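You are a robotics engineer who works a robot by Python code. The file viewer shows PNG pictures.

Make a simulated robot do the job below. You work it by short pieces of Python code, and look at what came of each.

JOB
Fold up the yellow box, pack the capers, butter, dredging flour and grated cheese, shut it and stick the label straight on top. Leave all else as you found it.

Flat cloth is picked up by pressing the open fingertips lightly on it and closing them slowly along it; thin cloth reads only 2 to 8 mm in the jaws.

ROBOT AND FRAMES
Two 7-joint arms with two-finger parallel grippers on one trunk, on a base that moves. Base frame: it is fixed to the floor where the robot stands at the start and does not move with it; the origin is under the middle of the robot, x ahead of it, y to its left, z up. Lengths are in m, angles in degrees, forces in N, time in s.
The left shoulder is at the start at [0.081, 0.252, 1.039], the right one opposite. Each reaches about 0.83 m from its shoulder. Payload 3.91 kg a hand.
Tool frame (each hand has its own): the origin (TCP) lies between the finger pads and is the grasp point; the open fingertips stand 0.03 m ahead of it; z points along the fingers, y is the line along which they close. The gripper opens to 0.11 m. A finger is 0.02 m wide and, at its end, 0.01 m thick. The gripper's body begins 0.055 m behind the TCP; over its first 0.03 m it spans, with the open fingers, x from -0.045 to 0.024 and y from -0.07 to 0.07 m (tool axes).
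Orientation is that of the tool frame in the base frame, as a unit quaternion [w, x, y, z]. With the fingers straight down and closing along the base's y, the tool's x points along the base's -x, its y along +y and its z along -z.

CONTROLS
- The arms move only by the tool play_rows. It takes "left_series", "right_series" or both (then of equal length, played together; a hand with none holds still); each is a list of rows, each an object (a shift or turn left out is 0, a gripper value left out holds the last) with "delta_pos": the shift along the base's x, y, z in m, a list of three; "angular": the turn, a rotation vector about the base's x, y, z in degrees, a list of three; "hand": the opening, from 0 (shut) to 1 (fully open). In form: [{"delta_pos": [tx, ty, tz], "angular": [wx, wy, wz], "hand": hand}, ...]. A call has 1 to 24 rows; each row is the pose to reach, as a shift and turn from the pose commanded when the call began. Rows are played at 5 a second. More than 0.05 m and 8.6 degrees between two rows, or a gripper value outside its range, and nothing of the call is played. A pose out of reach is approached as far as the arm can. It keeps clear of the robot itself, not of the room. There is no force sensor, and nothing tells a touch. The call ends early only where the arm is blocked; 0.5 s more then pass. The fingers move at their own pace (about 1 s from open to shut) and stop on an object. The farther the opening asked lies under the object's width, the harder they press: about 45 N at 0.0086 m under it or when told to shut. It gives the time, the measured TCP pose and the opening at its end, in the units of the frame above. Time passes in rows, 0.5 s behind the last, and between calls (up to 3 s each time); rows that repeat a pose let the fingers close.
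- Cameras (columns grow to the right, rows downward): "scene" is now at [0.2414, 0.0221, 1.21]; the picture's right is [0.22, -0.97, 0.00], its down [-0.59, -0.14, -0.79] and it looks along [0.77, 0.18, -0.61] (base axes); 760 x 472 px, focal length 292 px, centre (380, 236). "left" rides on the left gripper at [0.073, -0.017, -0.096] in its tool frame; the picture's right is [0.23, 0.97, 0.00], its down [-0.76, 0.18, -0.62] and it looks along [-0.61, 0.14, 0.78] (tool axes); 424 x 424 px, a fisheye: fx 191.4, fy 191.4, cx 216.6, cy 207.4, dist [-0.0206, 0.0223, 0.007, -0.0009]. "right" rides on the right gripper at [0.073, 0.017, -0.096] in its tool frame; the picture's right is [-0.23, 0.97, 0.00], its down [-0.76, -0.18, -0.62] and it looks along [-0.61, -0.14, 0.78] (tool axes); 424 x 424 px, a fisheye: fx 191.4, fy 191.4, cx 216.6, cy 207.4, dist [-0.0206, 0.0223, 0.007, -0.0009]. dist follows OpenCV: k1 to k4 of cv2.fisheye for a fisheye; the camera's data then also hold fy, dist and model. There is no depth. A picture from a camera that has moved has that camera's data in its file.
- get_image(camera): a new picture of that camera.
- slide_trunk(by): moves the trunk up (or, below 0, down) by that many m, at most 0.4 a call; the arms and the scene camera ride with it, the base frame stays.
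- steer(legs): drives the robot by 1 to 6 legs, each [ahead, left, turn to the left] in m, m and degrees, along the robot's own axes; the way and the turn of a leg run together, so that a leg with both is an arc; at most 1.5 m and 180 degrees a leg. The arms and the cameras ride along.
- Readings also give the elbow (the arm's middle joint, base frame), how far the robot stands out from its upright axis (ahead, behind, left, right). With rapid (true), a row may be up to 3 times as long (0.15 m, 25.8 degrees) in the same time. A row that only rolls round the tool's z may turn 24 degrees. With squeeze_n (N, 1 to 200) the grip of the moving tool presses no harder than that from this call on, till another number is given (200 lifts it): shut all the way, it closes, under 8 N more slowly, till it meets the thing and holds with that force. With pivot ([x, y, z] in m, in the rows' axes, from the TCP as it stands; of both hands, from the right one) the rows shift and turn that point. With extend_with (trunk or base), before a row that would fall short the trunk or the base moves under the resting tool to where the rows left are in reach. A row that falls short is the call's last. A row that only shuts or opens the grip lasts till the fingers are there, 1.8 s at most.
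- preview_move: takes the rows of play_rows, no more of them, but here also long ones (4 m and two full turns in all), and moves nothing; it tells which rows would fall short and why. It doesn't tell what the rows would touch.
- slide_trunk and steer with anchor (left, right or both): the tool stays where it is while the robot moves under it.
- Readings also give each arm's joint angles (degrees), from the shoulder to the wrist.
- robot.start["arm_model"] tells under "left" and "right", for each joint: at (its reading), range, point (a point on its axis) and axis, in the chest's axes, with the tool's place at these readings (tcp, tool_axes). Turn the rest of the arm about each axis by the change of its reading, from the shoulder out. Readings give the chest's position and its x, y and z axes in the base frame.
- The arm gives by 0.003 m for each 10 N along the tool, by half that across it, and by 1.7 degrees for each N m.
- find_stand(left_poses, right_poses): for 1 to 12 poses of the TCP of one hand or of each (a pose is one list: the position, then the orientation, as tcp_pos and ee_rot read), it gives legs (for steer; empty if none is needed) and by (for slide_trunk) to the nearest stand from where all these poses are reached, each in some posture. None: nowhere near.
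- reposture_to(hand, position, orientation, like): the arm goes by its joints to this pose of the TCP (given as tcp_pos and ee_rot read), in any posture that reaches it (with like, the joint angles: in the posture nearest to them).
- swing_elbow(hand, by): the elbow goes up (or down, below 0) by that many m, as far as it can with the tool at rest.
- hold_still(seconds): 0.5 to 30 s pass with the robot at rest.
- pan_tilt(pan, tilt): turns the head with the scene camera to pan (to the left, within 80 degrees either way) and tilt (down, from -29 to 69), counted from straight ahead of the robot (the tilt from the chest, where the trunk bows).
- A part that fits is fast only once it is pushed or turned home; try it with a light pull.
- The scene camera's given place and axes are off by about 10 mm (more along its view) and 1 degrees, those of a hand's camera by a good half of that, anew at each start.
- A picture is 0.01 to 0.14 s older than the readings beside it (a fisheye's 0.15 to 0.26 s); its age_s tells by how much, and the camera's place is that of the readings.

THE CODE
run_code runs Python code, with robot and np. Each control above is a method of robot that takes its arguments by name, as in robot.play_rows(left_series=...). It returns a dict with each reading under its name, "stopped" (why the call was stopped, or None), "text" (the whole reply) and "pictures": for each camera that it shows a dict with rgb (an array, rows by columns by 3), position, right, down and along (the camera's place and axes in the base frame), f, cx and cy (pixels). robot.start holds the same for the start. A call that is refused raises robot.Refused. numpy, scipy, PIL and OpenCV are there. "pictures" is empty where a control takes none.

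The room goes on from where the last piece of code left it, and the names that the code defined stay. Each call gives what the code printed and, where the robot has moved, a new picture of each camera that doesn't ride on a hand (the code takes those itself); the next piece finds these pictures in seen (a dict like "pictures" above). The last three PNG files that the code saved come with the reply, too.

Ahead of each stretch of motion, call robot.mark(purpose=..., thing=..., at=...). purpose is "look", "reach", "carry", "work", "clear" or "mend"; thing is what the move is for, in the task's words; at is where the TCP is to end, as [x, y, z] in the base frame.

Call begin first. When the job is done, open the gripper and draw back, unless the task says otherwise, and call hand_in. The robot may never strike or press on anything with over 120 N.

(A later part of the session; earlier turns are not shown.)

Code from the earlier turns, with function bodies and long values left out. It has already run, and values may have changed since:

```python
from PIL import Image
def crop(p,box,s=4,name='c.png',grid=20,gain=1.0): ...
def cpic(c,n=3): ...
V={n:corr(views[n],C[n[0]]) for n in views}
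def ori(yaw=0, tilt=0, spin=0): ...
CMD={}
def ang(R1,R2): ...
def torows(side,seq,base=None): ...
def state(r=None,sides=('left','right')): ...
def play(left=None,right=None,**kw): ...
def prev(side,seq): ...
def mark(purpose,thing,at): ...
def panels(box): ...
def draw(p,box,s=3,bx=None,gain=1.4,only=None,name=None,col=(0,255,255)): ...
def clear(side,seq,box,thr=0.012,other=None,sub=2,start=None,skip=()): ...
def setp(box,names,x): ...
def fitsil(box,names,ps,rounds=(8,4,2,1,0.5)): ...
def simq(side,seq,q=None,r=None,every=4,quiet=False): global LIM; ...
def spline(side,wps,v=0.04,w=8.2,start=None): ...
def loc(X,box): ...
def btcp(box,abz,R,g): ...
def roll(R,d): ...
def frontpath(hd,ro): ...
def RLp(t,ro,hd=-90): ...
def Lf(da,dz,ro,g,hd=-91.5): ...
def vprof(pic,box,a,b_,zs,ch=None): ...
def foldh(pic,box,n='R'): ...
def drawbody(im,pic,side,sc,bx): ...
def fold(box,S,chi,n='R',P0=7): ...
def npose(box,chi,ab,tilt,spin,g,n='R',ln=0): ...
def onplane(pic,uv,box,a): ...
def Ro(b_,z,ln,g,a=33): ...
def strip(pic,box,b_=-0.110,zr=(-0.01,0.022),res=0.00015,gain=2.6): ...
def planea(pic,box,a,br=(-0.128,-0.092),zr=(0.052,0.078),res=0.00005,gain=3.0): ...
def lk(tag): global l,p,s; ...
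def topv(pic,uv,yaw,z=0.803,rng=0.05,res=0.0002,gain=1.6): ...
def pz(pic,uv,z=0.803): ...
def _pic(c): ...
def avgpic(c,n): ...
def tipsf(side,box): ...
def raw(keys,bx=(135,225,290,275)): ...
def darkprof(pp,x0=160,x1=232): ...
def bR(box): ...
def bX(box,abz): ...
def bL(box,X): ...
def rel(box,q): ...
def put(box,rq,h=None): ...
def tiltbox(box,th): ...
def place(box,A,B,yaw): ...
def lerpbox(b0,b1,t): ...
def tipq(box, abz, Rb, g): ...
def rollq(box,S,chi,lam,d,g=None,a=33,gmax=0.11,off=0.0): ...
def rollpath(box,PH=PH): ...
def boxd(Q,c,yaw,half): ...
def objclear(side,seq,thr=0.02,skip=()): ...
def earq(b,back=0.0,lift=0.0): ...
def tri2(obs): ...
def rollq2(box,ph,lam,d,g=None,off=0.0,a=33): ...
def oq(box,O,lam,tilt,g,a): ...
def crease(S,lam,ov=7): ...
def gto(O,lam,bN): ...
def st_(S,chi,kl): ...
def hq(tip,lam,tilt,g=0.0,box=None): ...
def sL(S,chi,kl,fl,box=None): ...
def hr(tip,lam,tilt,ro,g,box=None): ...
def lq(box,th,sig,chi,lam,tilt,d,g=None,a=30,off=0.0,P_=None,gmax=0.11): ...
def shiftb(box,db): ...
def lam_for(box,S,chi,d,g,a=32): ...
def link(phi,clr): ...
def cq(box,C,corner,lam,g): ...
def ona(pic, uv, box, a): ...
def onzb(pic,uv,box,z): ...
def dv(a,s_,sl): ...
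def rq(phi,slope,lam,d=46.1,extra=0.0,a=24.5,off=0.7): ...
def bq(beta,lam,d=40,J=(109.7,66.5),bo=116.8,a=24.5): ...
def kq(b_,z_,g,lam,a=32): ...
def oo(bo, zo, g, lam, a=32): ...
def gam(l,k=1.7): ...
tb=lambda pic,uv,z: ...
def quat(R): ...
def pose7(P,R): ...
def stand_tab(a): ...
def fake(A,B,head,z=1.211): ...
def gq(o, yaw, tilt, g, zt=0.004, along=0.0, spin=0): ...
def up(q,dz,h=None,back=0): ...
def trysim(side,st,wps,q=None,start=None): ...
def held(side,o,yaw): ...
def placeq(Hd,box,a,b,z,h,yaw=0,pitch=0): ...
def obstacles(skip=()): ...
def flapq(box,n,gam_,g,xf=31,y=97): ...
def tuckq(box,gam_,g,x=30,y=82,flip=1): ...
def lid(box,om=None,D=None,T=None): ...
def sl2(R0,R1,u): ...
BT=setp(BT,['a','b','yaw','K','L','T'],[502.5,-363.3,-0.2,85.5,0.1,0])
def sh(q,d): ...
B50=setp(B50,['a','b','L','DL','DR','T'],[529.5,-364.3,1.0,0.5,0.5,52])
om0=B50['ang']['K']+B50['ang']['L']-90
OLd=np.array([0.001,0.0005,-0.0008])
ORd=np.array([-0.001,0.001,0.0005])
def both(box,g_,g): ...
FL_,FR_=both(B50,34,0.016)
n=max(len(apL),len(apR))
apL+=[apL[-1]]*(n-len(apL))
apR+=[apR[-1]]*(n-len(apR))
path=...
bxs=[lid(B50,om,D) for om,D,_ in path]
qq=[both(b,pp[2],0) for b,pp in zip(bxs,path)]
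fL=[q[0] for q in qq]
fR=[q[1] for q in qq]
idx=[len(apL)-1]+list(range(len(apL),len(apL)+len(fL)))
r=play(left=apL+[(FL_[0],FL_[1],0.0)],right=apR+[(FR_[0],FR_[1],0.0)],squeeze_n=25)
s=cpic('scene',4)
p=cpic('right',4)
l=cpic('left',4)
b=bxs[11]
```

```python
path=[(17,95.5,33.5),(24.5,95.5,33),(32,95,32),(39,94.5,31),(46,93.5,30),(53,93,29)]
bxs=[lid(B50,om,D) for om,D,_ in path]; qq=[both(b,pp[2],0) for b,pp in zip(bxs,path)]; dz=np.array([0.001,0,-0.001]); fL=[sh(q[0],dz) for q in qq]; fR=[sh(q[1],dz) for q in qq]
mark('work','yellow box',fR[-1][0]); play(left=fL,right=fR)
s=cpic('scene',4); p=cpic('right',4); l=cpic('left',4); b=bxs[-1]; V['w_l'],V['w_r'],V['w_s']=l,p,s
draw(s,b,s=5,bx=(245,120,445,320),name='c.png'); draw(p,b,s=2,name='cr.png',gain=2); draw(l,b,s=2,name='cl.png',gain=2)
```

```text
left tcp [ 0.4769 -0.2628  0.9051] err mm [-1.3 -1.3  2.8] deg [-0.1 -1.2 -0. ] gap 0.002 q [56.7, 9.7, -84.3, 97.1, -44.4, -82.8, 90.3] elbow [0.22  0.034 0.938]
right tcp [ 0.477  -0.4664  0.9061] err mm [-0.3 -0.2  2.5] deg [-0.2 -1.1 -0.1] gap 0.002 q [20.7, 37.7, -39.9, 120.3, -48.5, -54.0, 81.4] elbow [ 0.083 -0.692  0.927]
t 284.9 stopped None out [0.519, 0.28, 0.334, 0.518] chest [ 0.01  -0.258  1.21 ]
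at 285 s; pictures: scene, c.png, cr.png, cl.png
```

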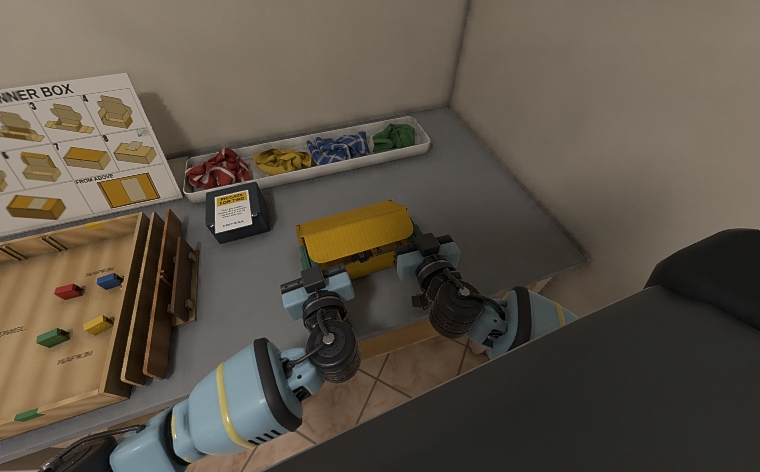

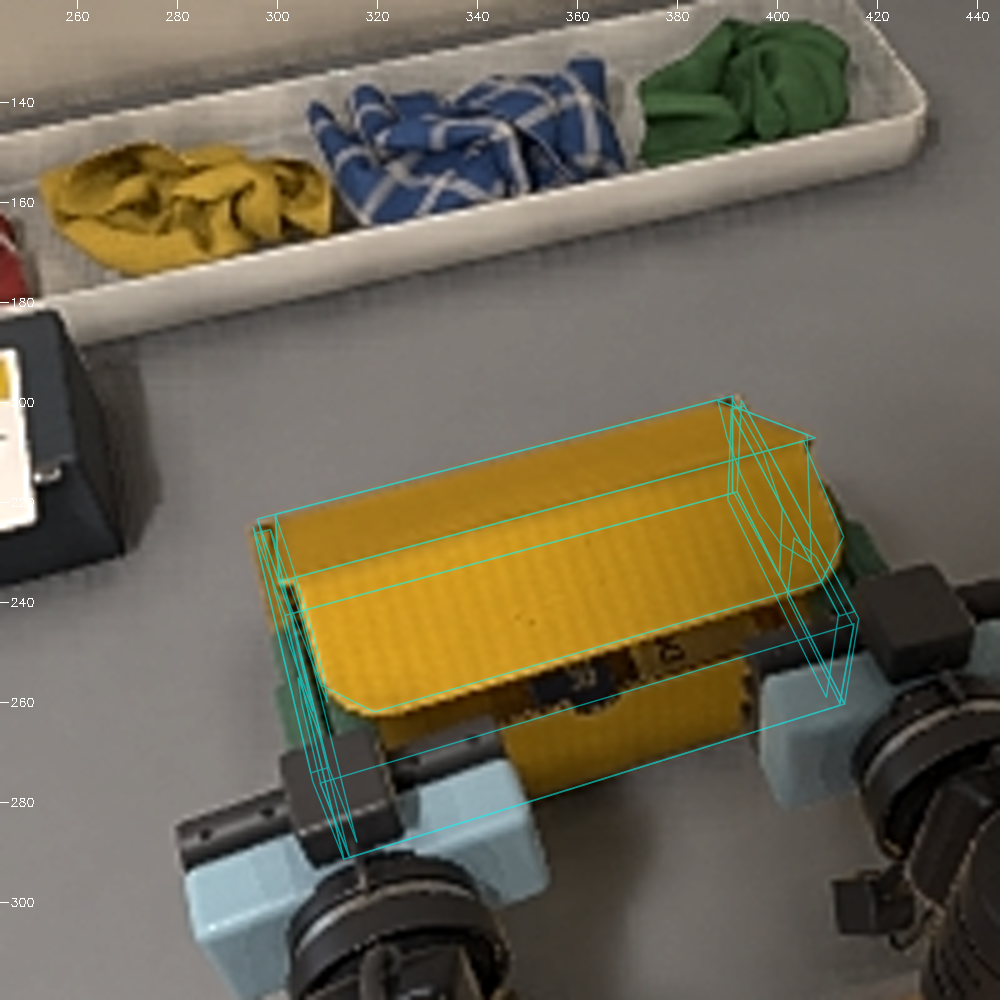

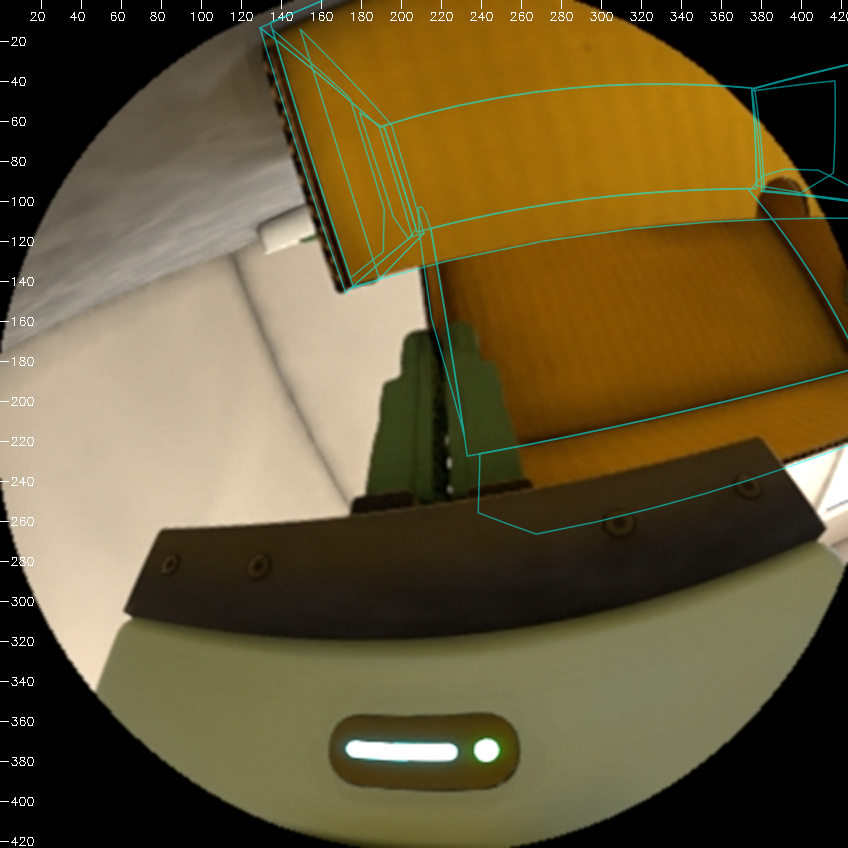

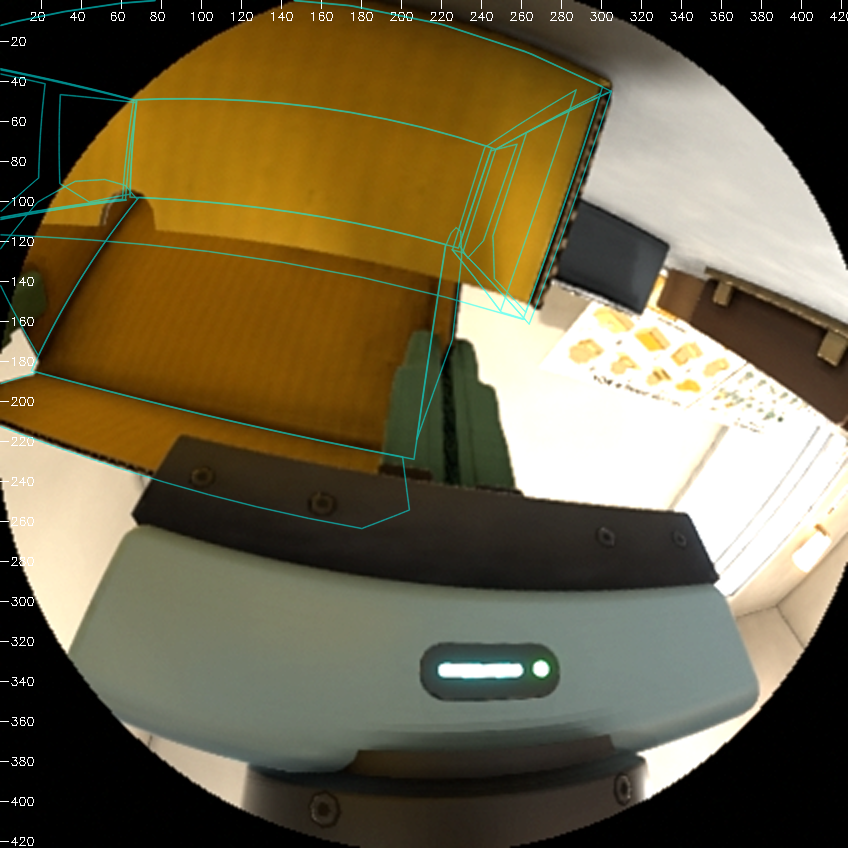

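```python
TIP2=np.array([[x,y,z] for x in (-0.01,0.01) for y in (-0.01,0.01) for z in (0.03,)])
def onq(box,name,x,b_,R,depth=0.0,h=0.0):
    # closed fingertips touch the outer face of a panel at x from its crease
    M=panels(box)[name][0]; n=-M[:3,2]; pts=TIP2@R.T; k=pts@n; c=pts[k<k.min()+5e-4].mean(0)
    return (M[:3,3]+M[:3,0]*x*1e-3+M[:3,1]*b_*1e-3+n*(0.0013-depth*1e-3)-c,R,h)
B52=lid(B50,52,90,52)
RL=ori(-33,22,0); Lq=onq(B52,'L',50,12,RL,depth=2.0); print(np.round(Lq[0],4),np.round(loc(Lq[0],B52)*1e3))
P,R,h=CMD['left']; z=R[:,2]
o1=(P+[0,0.001,0],R,0.10)
sl_=[o1]+spline('left',[(P-z*0.032+[0,0.002,0.001],R,0.10),(P-z*0.038+[0,0.034,0.008],R,0.05),(np.array([0.465,-0.225,0.985]),sl2(R,RL,0.35),0.0),(np.array([0.525,-0.29,1.0]),sl2(R,RL,0.8),0.0),(Lq[0]+[0.002,0.004,0.022],RL,0.0),(Lq[0],RL,0.0,0.012)],v=0.035,start=o1)
print(len(sl_)); clear('left',sl_,B52,0.012,other=CMD['right']); objclear('left',sl_,0.025); simq('left',sl_); prev('left',sl_)
```

```text
[ 0.5665 -0.3427  0.9281] [ 37.  21. 127.]
14
0 [ 0.478 -0.26   0.902] f+:DL -0 f-:DL 1 f-:T 12
1 [ 0.446 -0.26   0.908] f+:DL 4 f-:T 11 f-:DL 3
12 [ 0.568 -0.341  0.938] f+:L 10 f-:L 7
13 [ 0.567 -0.343  0.928] f+:L 1 f-:L -1
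3 [ 0.445 -0.226  0.94 ] [ 58.  19. -81. 116. -31. -87.  78.] elbow [0.22 0.08 0.95] wrist [ 0.26 -0.22  0.99] 
7 [ 0.495 -0.253  0.997] [ 73.  14. -66. 111.  20. -89.  52.] elbow [0.29 0.06 1.02] wrist [ 0.36 -0.22  1.13] 
11 [ 0.568 -0.338  0.952] [ 84.  -7. -64.  63.  45. -82.  24.] elbow [ 0.32 -0.06  1.08] wrist [ 0.51 -0.3   1.13] 
13 [ 0.567 -0.343  0.928] [ 83.  -8. -65.  60.  44. -79.  23.] elbow [ 0.32 -0.06  1.07] wrist [ 0.51 -0.3   1.1 ] 
every row is in reach
at 285 s; pictures: scene
```

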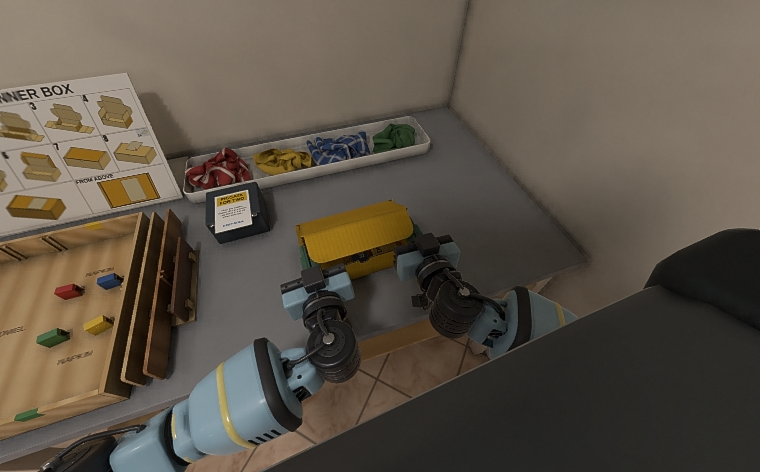

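```python
sl_=[o1]+spline('left',[(P-z*0.036+[0,0.002,0.001],R,0.10),(P-z*0.040+[0,0.036,0.009],R,0.05),(np.array([0.465,-0.223,0.987]),sl2(R,RL,0.35),0.0),(np.array([0.525,-0.29,1.0]),sl2(R,RL,0.8),0.0),(Lq[0]+[0.002,0.004,0.022],RL,0.0),(Lq[0],RL,0.0,0.012)],v=0.033,start=o1)
clear('left',sl_,B52,0.01,other=CMD['right'])
mark('reach','yellow box',Lq[0]); play(left=sl_); state(sides=('right',))
s=cpic('scene',4); p=cpic('right',4); l=cpic('left',4); b=B52
draw(s,b,s=5,bx=(245,120,445,320),name='c.png'); draw(p,b,s=2,name='cr.png',gain=2); draw(l,b,s=2,name='cl.png',gain=1.5)
```

```text
0 [ 0.478 -0.26   0.902] f+:DL -0 f-:DL 1
1 [ 0.444 -0.261  0.907] f+:DL 3 f-:DL 4
13 [ 0.568 -0.342  0.938] f+:L 10 f-:L 6
14 [ 0.567 -0.343  0.928] f+:L 1 f-:L -1
left tcp [ 0.5641 -0.3452  0.9311] err mm [-2.4 -2.6  3. ] deg [-0.1 -0.3  0. ] gap 0.0 q [83.2, -7.7, -65.6, 61.4, 44.7, -79.3, 24.2] elbow [ 0.318 -0.062  1.073]
t 288.2 stopped None out [0.606, 0.28, 0.314, 0.519] chest [ 0.011 -0.257  1.21 ]
right tcp [ 0.4774 -0.4664  0.9063] err mm [ 0.1 -0.2  2.7] deg [-0.1 -0.9 -0.1] gap 0.002 q [20.9, 37.8, -39.8, 120.6, -48.0, -54.2, 81.0] elbow [ 0.086 -0.696  0.932]
t 288.2 stopped None out [0.606, 0.28, 0.314, 0.519] chest [ 0.011 -0.257  1.21 ]
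at 288 s; pictures: scene, c.png, cr.png, cl.png
```

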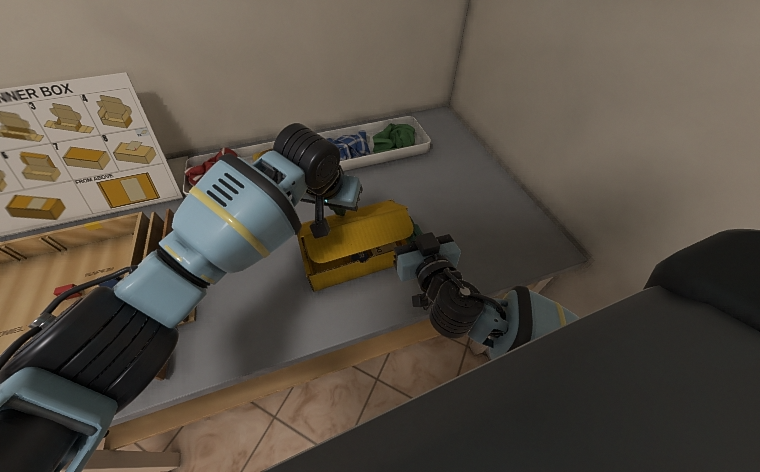

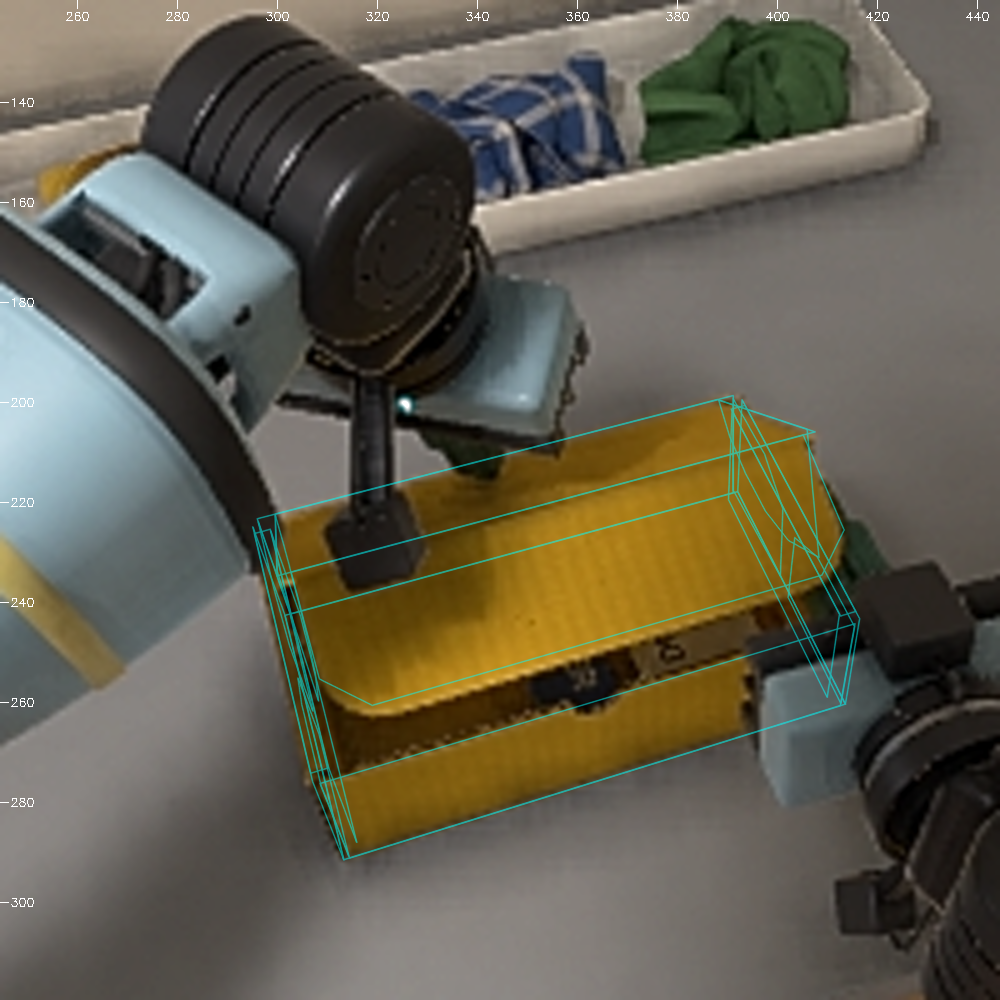

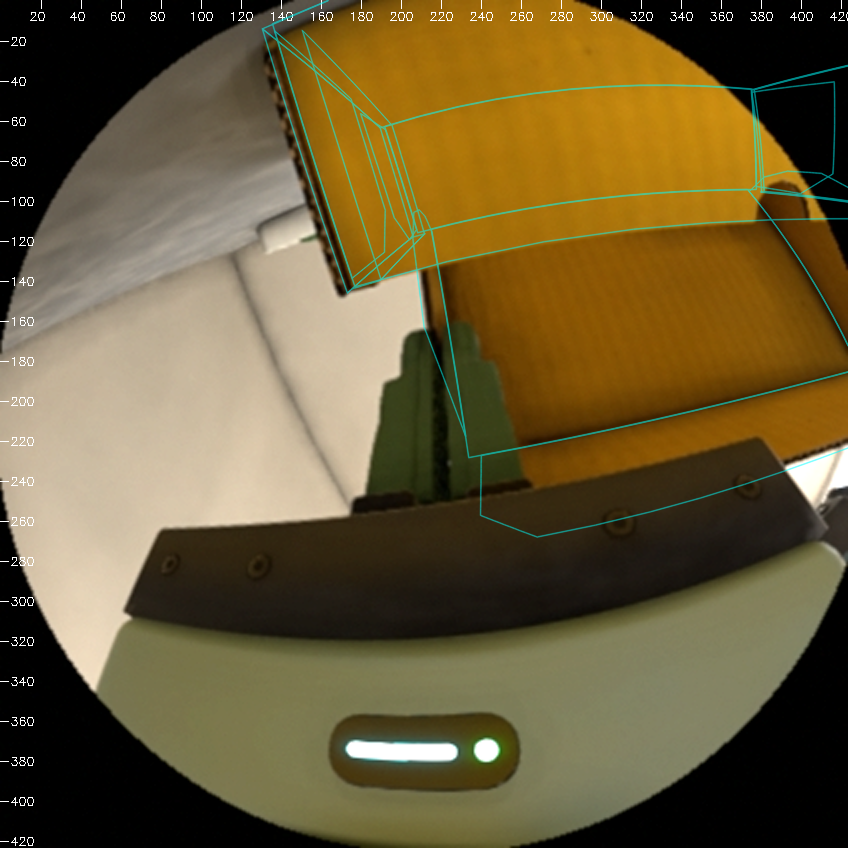

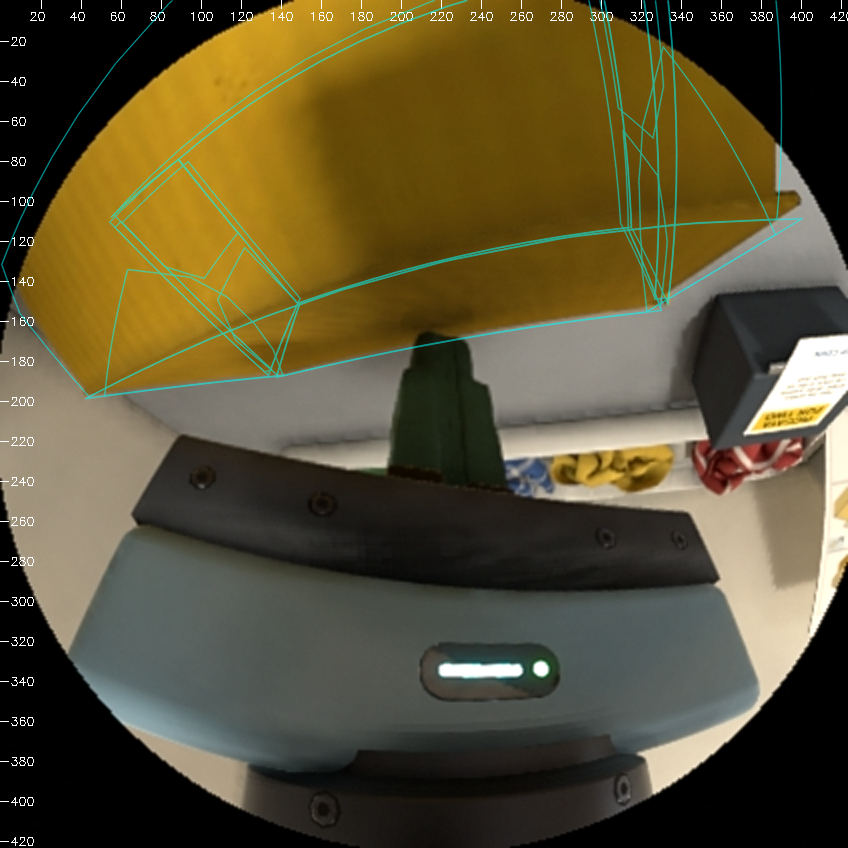

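```python
P,R,h=CMD['right']; RR=ori(6,70,0); B53=lid(B50,53.5,90,52)
OL2=np.array([0.002,0.002,-0.0015]); OR2=np.array([0,0,-0.001])
Rq=sh(onq(B53,'T',37,-22,RR,depth=-4),OR2)
o1=(P+[0,-0.001,0],R,0.10)
sr=[o1]+spline('right',[(P+[-0.04,-0.001,0.003],R,0.10),(P+[-0.082,0.004,0.012],sl2(R,RR,0.2),0.04),(P+[-0.083,0.04,0.058],sl2(R,RR,0.7),0.0),(Rq[0],RR,0.0,0.025)],v=0.033,start=o1)
Lh=sh(onq(B53,'L',50,12,RL,depth=2.0),OL2); print(np.round(Lh[0]-CMD['left'][0],4))
print(len(sr)); clear('right',sr,B53,0.012,other=CMD['left']); simq('right',sr)
path=[(53.5,58),(54,68),(54.5,78),(55,88),(56,97),(57.5,104),(61,106)]
bxs=[lid(B50,om,90,T) for om,T in path]
pR=[sh(onq(b,'T',37,-22,RR,depth=0.8),OR2) for b in bxs]; pL=[sh(onq(b,'L',50,12,RL,depth=2.0),OL2) for b in bxs]
for q,b in zip(pR,bxs): print(np.round(loc(q[0]+q[1]@np.array([0.01,0,0.03]),b)*1e3))
clear('right',pR,bxs,0.015,other=pL[-1],start=Rq,skip=('T',)); clear('left',pL,bxs,0.015,skip=('L',))
print(robot.preview_move(right_series=torows('right',sr+pR),left_series=torows('left',[Lh]*len(sr)+pL))['text'])
```

```text
[ 0.0012  0.002  -0.0026]
8
0 [ 0.477 -0.467  0.904] f+:T 7 f+:DR 3 f-:DR -1
1 [ 0.445 -0.467  0.906] f+:T 8 f+:DR 5 f-:DR 2
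2 [ 0.409 -0.465  0.91 ] f+:T 11
3 [ 0.395 -0.458  0.923] f+:T 10
7 [ 0.435 -0.379  0.958] f+:T 3 f-:T 3
3 [ 0.395 -0.458  0.923] [ 11.  43. -42. 136. -47. -62.  76.] elbow [ 0.04 -0.72  0.95] wrist [ 0.21 -0.46  0.96] 
7 [ 0.435 -0.379  0.958] [ 29.  30. -46. 135. -26. -74.  54.] elbow [ 0.12 -0.65  0.91] wrist [ 0.26 -0.4   1.02] 
elbow most right -0.721
[-68. -12. 129.]
[-66. -12. 122.]
[-62. -12. 115.]
[-58. -12. 110.]
[-54. -12. 104.]
[-54. -12.  90.]
[-58. -13.  73.]
0 [ 0.437 -0.379  0.95 ] f+:hand 10 f-:hand 9
1 [ 0.439 -0.379  0.943] f+:hand 11 f-:hand 11
2 [ 0.443 -0.379  0.936] f+:hand 14 f-:hand 14
6 [ 0.447 -0.38   0.894] f+:F 9 f-:F 9
every row is in reach
at 288 s; pictures: scene
```

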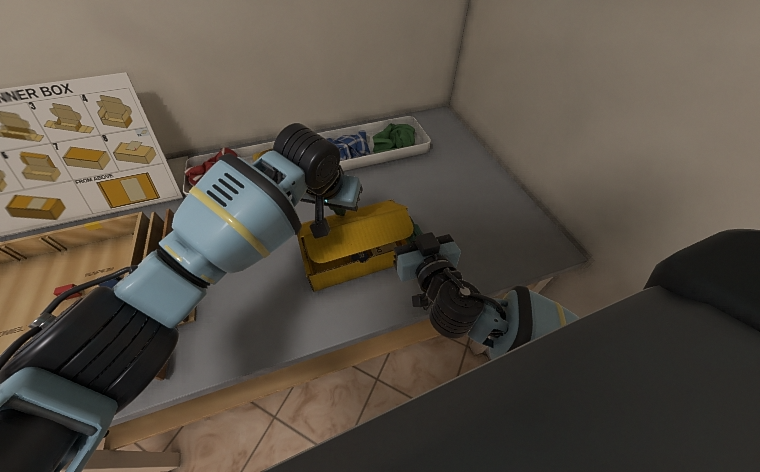

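```python
mark('reach','yellow box',Rq[0]); play(right=sr,left=[Lh])
s=cpic('scene',4); p=cpic('right',4); l=cpic('left',4); b=B53
draw(s,b,s=5,bx=(245,120,445,320),name='c.png'); draw(p,b,s=2,name='cr.png',gain=1.7); draw(l,b,s=2,name='cl.png',gain=1.5)
```

```text
left tcp [ 0.5671 -0.3425  0.9282] err mm [-0.6 -1.9  2.7] deg [-0.3 -0.  -0.1] gap 0.0 q [82.8, -7.6, -65.5, 60.9, 44.8, -78.7, 23.7] elbow [ 0.318 -0.06   1.07 ]
right tcp [ 0.435  -0.3802  0.96  ] err mm [ 0.4 -0.9  1.9] deg [0.1 0.  0.1] gap 0.0 q [29.5, 30.8, -46.8, 135.1, -25.8, -73.9, 54.6] elbow [ 0.128 -0.656  0.915]
t 290.3 stopped None out [0.608, 0.28, 0.314, 0.48] chest [ 0.011 -0.258  1.21 ]
at 290 s; pictures: scene, c.png, cr.png, cl.png
```

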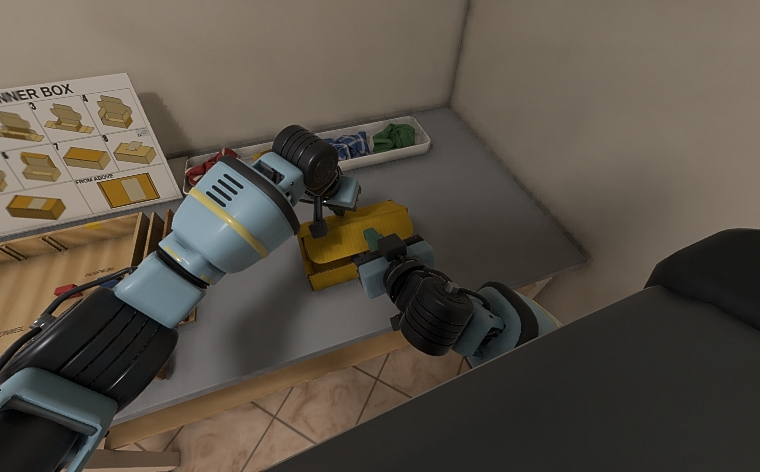

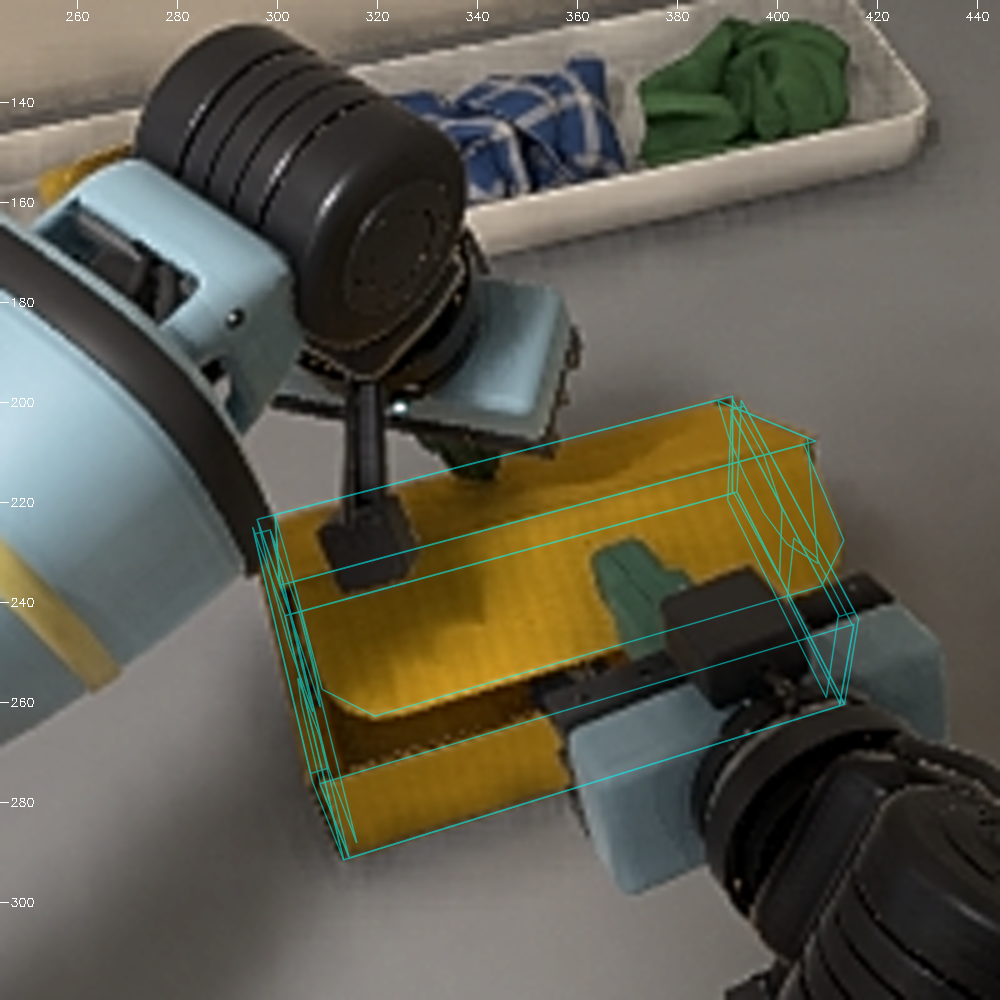

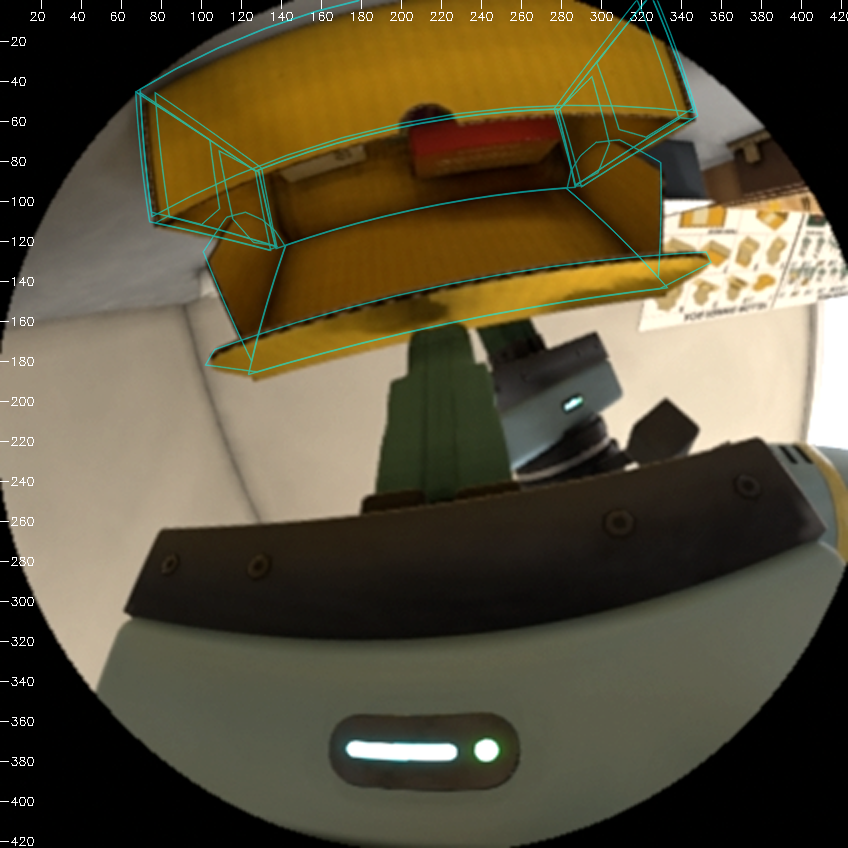

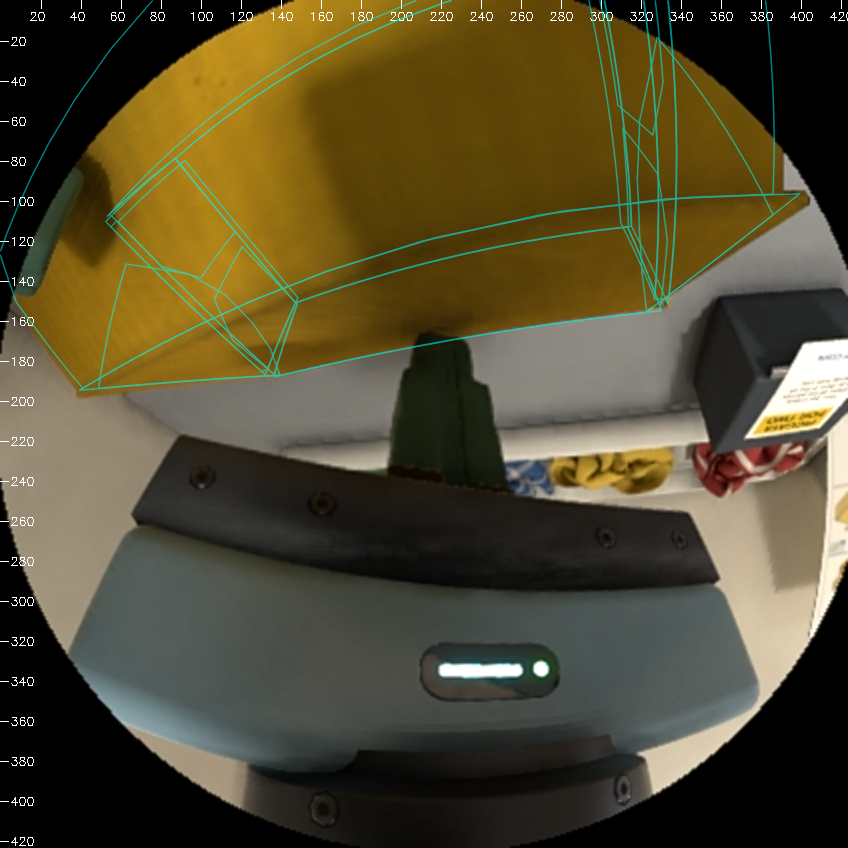

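```python
def edq(box,x,b_,tilt,depth,yaw=4):
    M=panels(box)['T'][0]; n=-M[:3,2]; R=ori(yaw,tilt,0)
    return (M[:3,3]+M[:3,0]*x*1e-3+M[:3,1]*b_*1e-3+n*(0.0013-depth*1e-3)-R@np.array([0.01,0,0.03]),R,0.0)
path=[(53.5,58,70),(54,68,71),(54.5,78,72),(55,88,73.5),(56,97,75),(58,104,76.5),(60.5,106,77)]
bxs=[lid(B50,om,90,T) for om,T,_ in path]
pR=[sh(edq(b,37,-13,pp[2],0.8),OR2) for b,pp in zip(bxs,path)]; pL=[sh(onq(b,'L',50,12,RL,depth=2.2),OL2) for b in bxs]
clear('right',pR,bxs,0.02,other=pL[-1],skip=('T',))
mark('work','yellow box',pR[-1][0]); play(right=pR,left=pL)
s=cpic('scene',4); p=cpic('right',4); l=cpic('left',4); b=bxs[-1]
draw(s,b,s=5,bx=(245,120,445,320),name='c.png'); draw(p,b,s=2,name='cr.png',gain=1.7); draw(l,b,s=2,name='cl.png',gain=1.5)
```

```text
0 [ 0.438 -0.379  0.95 ] f+:hand 9 f-:hand 9
1 [ 0.44  -0.379  0.942] f+:hand 11 f-:hand 11
2 [ 0.443 -0.379  0.936] f+:hand 14 f-:hand 14
3 [ 0.447 -0.379  0.929] f+:L 19 f+:hand 17 f-:L 18 f-:hand 17
4 [ 0.45  -0.379  0.923] f+:L 17 f-:L 16
5 [ 0.453 -0.379  0.916] f+:L 14 f-:L 14
6 [ 0.453 -0.379  0.91 ] f+:L 13 f-:L 13
left tcp [ 0.5635 -0.3408  0.9223] err mm [-0.9 -0.1  2.1] deg [-0.2 -0.1 -0.2] gap 0.0 q [82.1, -7.4, -65.9, 61.4, 44.3, -78.4, 24.1] elbow [ 0.315 -0.061  1.07 ]
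right tcp [ 0.449  -0.3796  0.911 ] err mm [-3.6 -0.2  0.6] deg [-0.2  0.1  0.2] gap 0.0 q [24.5, 29.4, -47.8, 124.0, -42.0, -61.3, 65.7] elbow [ 0.1   -0.65   0.906]
t 292.1 stopped None out [0.604, 0.28, 0.314, 0.472] chest [ 0.01  -0.258  1.21 ]
at 292 s; pictures: scene, c.png, cr.png, cl.png
```

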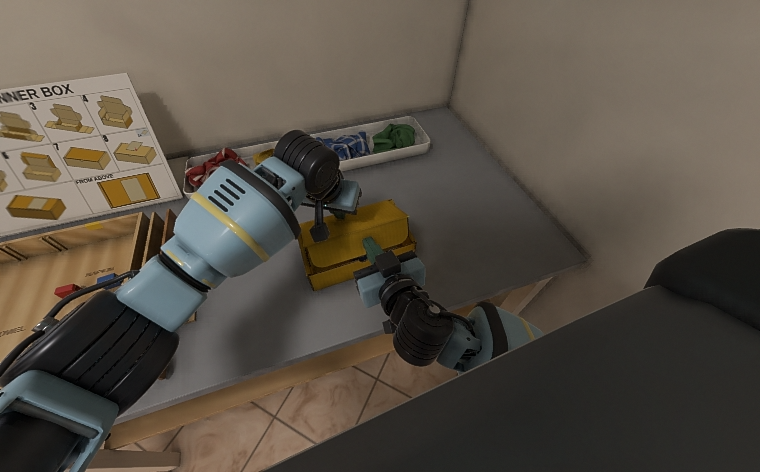

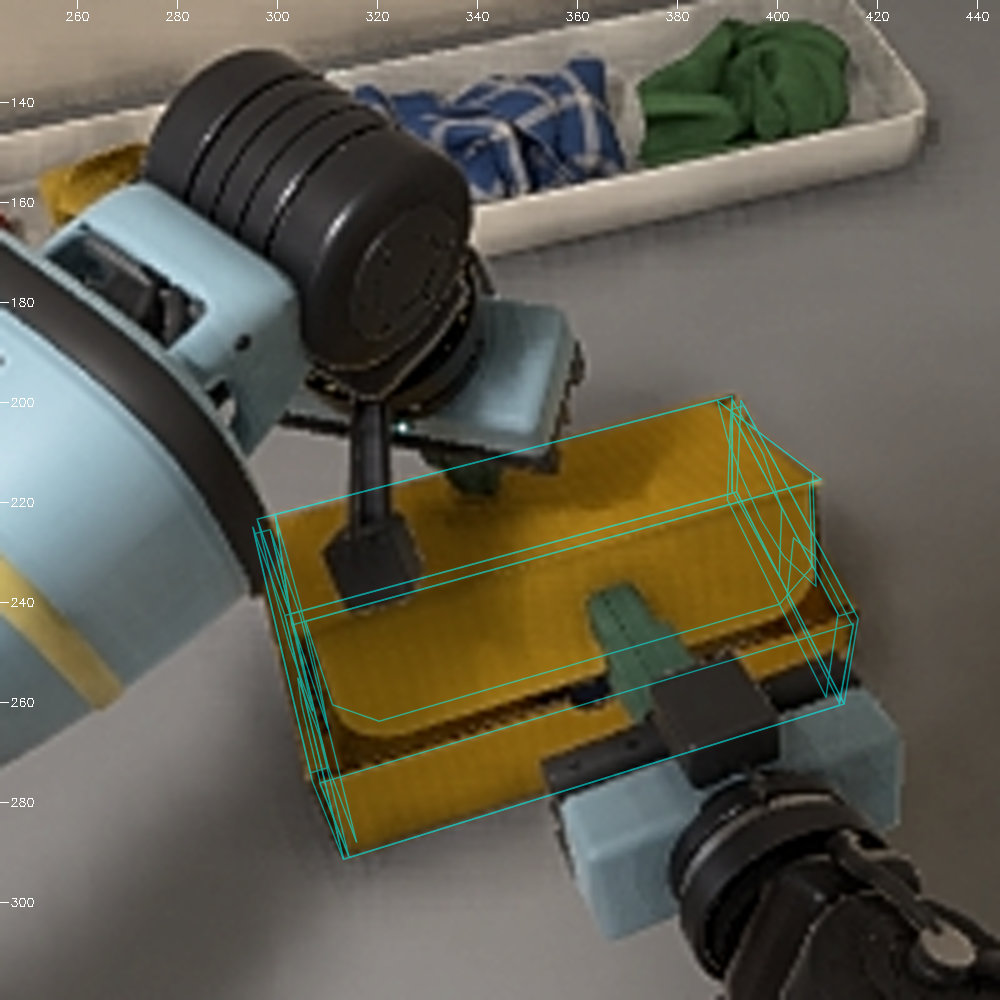

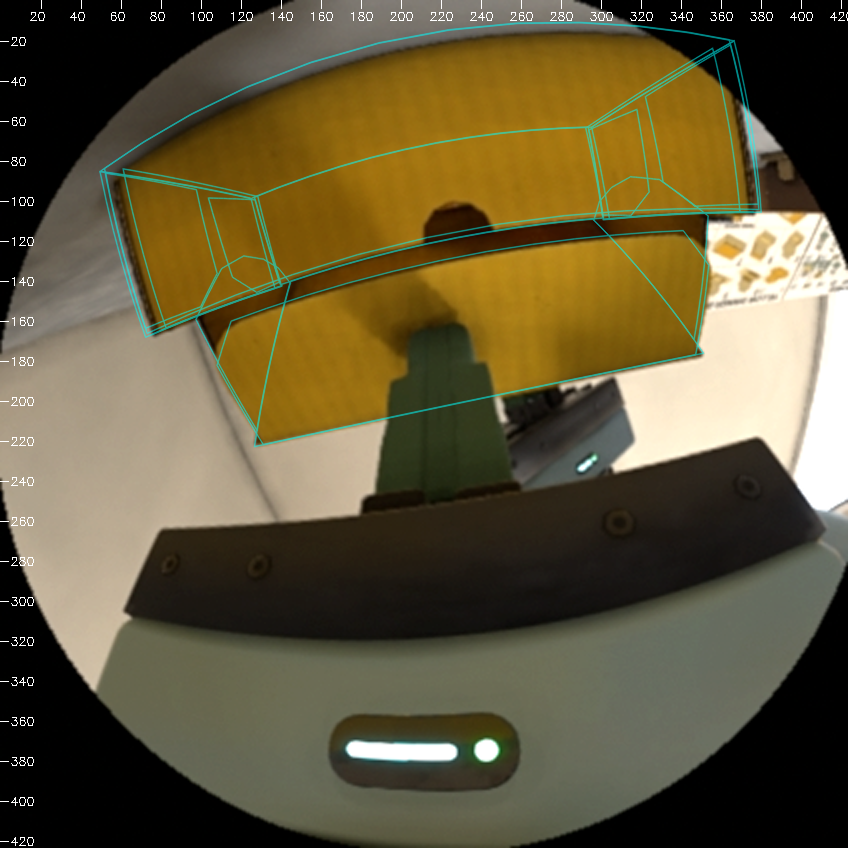

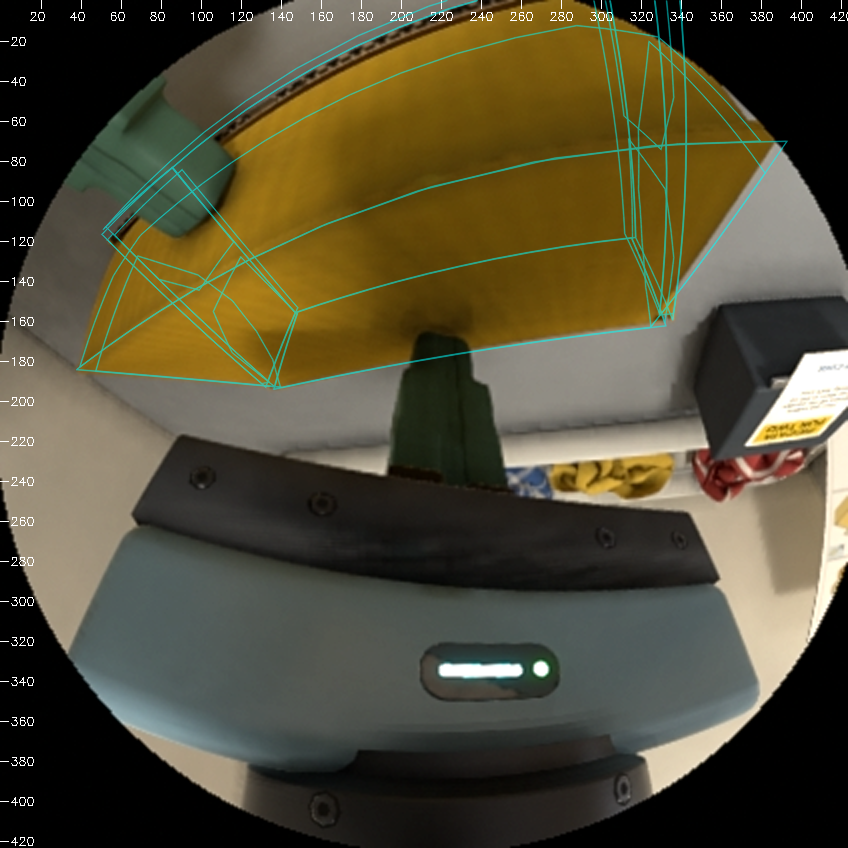

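```python
s=cpic('scene',8); p=cpic('right',8); l=cpic('left',8)
crop(gam(s,1.3),(295,195,425,300),s=8,name='c.png',grid=10); crop(gam(p,1.4),(40,60,400,240),s=3,name='cr.png',grid=20); crop(gam(l,1.3),(30,0,250,140),s=5,name='cl.png',grid=10)
```

```text
at 292 s; pictures: c.png, cr.png, cl.png
```

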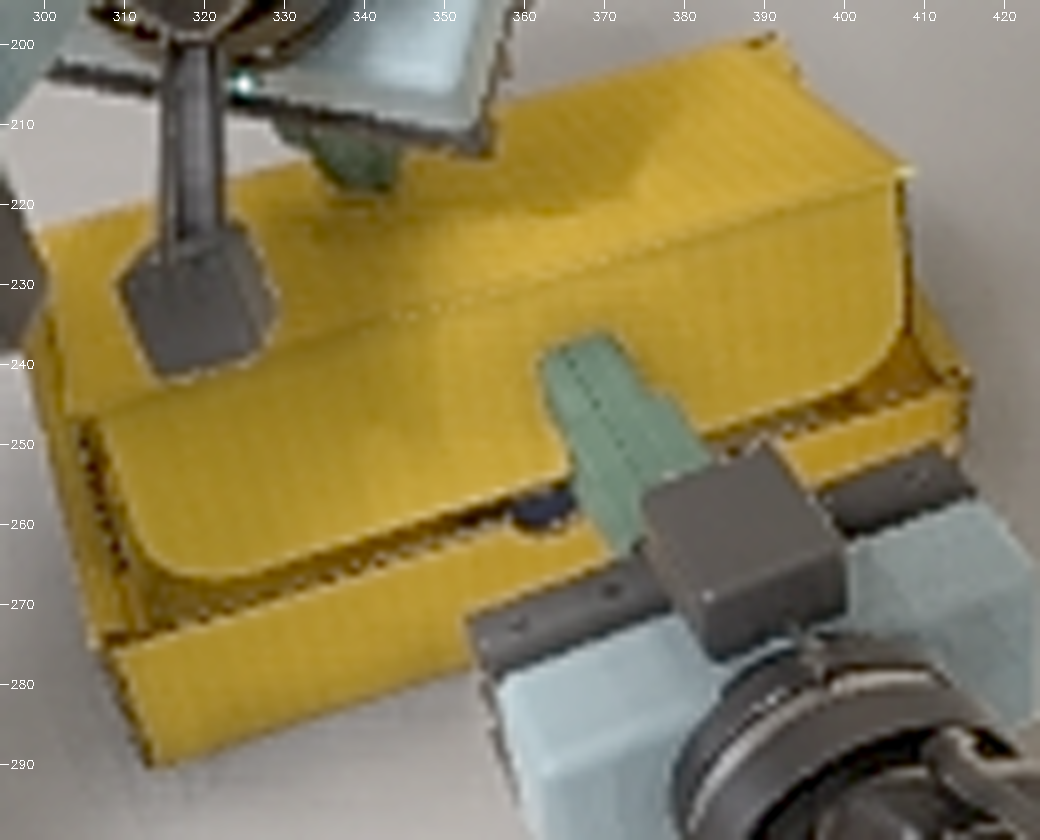

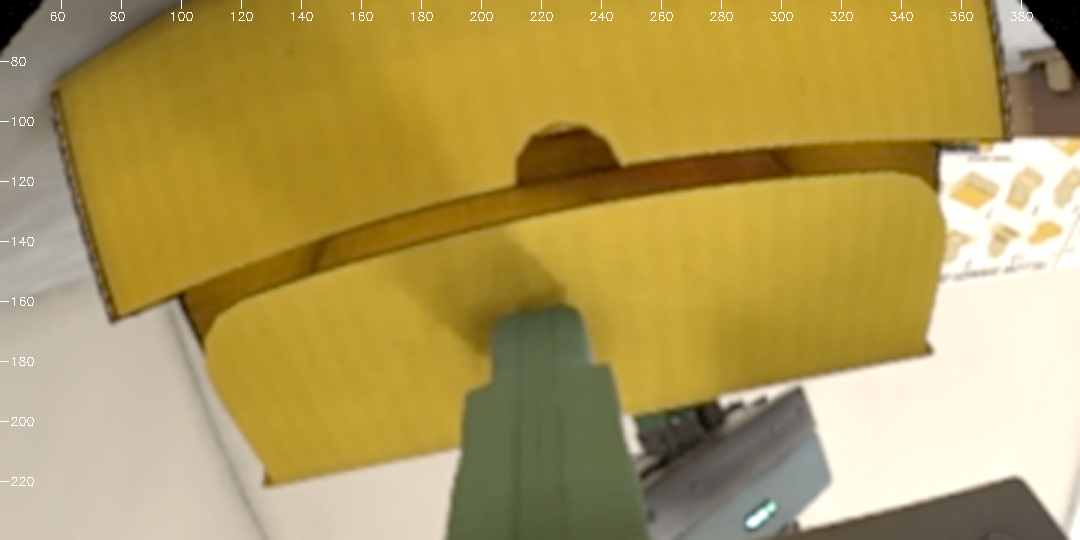

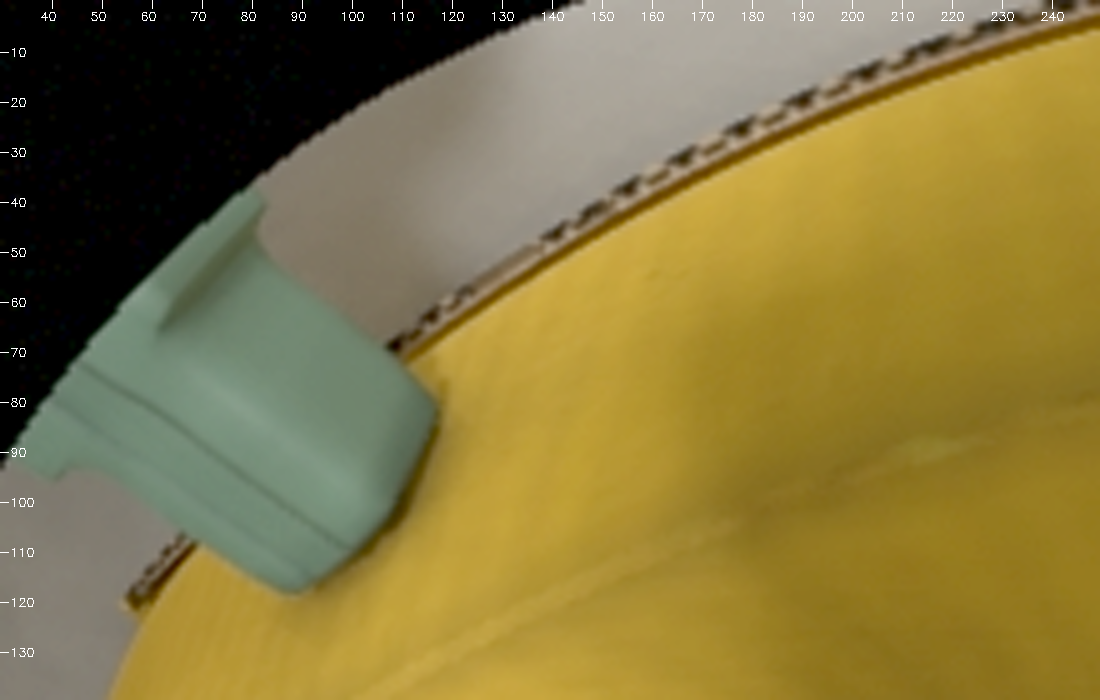

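```python
path=[(61,106,77),(64.5,102.5,77),(68,99,77)]
bxs=[lid(B50,om,90,T) for om,T,_ in path]; dA=np.array([0.005,0,0])
pR=[sh(edq(b,37,-13,pp[2],0.8),OR2+dA) for b,pp in zip(bxs,path)]; pL=[sh(onq(b,'L',50,12,RL,depth=2.4),OL2+[0.001,-0.001,0]) for b in bxs]
clear('right',pR,bxs,0.014,other=pL[-1],skip=('T','L'))
mark('work','yellow box',pR[-1][0]); play(right=pR,left=pL)
s=cpic('scene',4); p=cpic('right',4); l=cpic('left',4); b=setp(bxs[-1],['a'],[532.5])
draw(s,b,s=5,bx=(245,120,445,320),name='c.png'); draw(p,b,s=2,name='cr.png',gain=1.7); crop(gam(l,1.3),(30,0,250,140),s=5,name='cl.png',grid=10)
```

```text
2 [ 0.45  -0.379  0.895] f+:F 14 f-:F 14
left tcp [ 0.5633 -0.3422  0.9174] err mm [ 0.7 -0.5  3.3] deg [-0.1 -0.4 -0.1] gap 0.0 q [81.7, -7.4, -66.2, 61.5, 43.7, -78.1, 24.4] elbow [ 0.317 -0.058  1.068]
right tcp [ 0.4491 -0.3788  0.8962] err mm [-1.4  0.7  1.3] deg [-0.1 -0.1 -0. ] gap 0.0 q [23.8, 29.5, -48.6, 121.7, -44.5, -59.7, 68.7] elbow [ 0.099 -0.649  0.907]
t 293.2 stopped None out [0.603, 0.28, 0.314, 0.472] chest [ 0.011 -0.258  1.21 ]
at 293 s; pictures: scene, c.png, cr.png, cl.png
```

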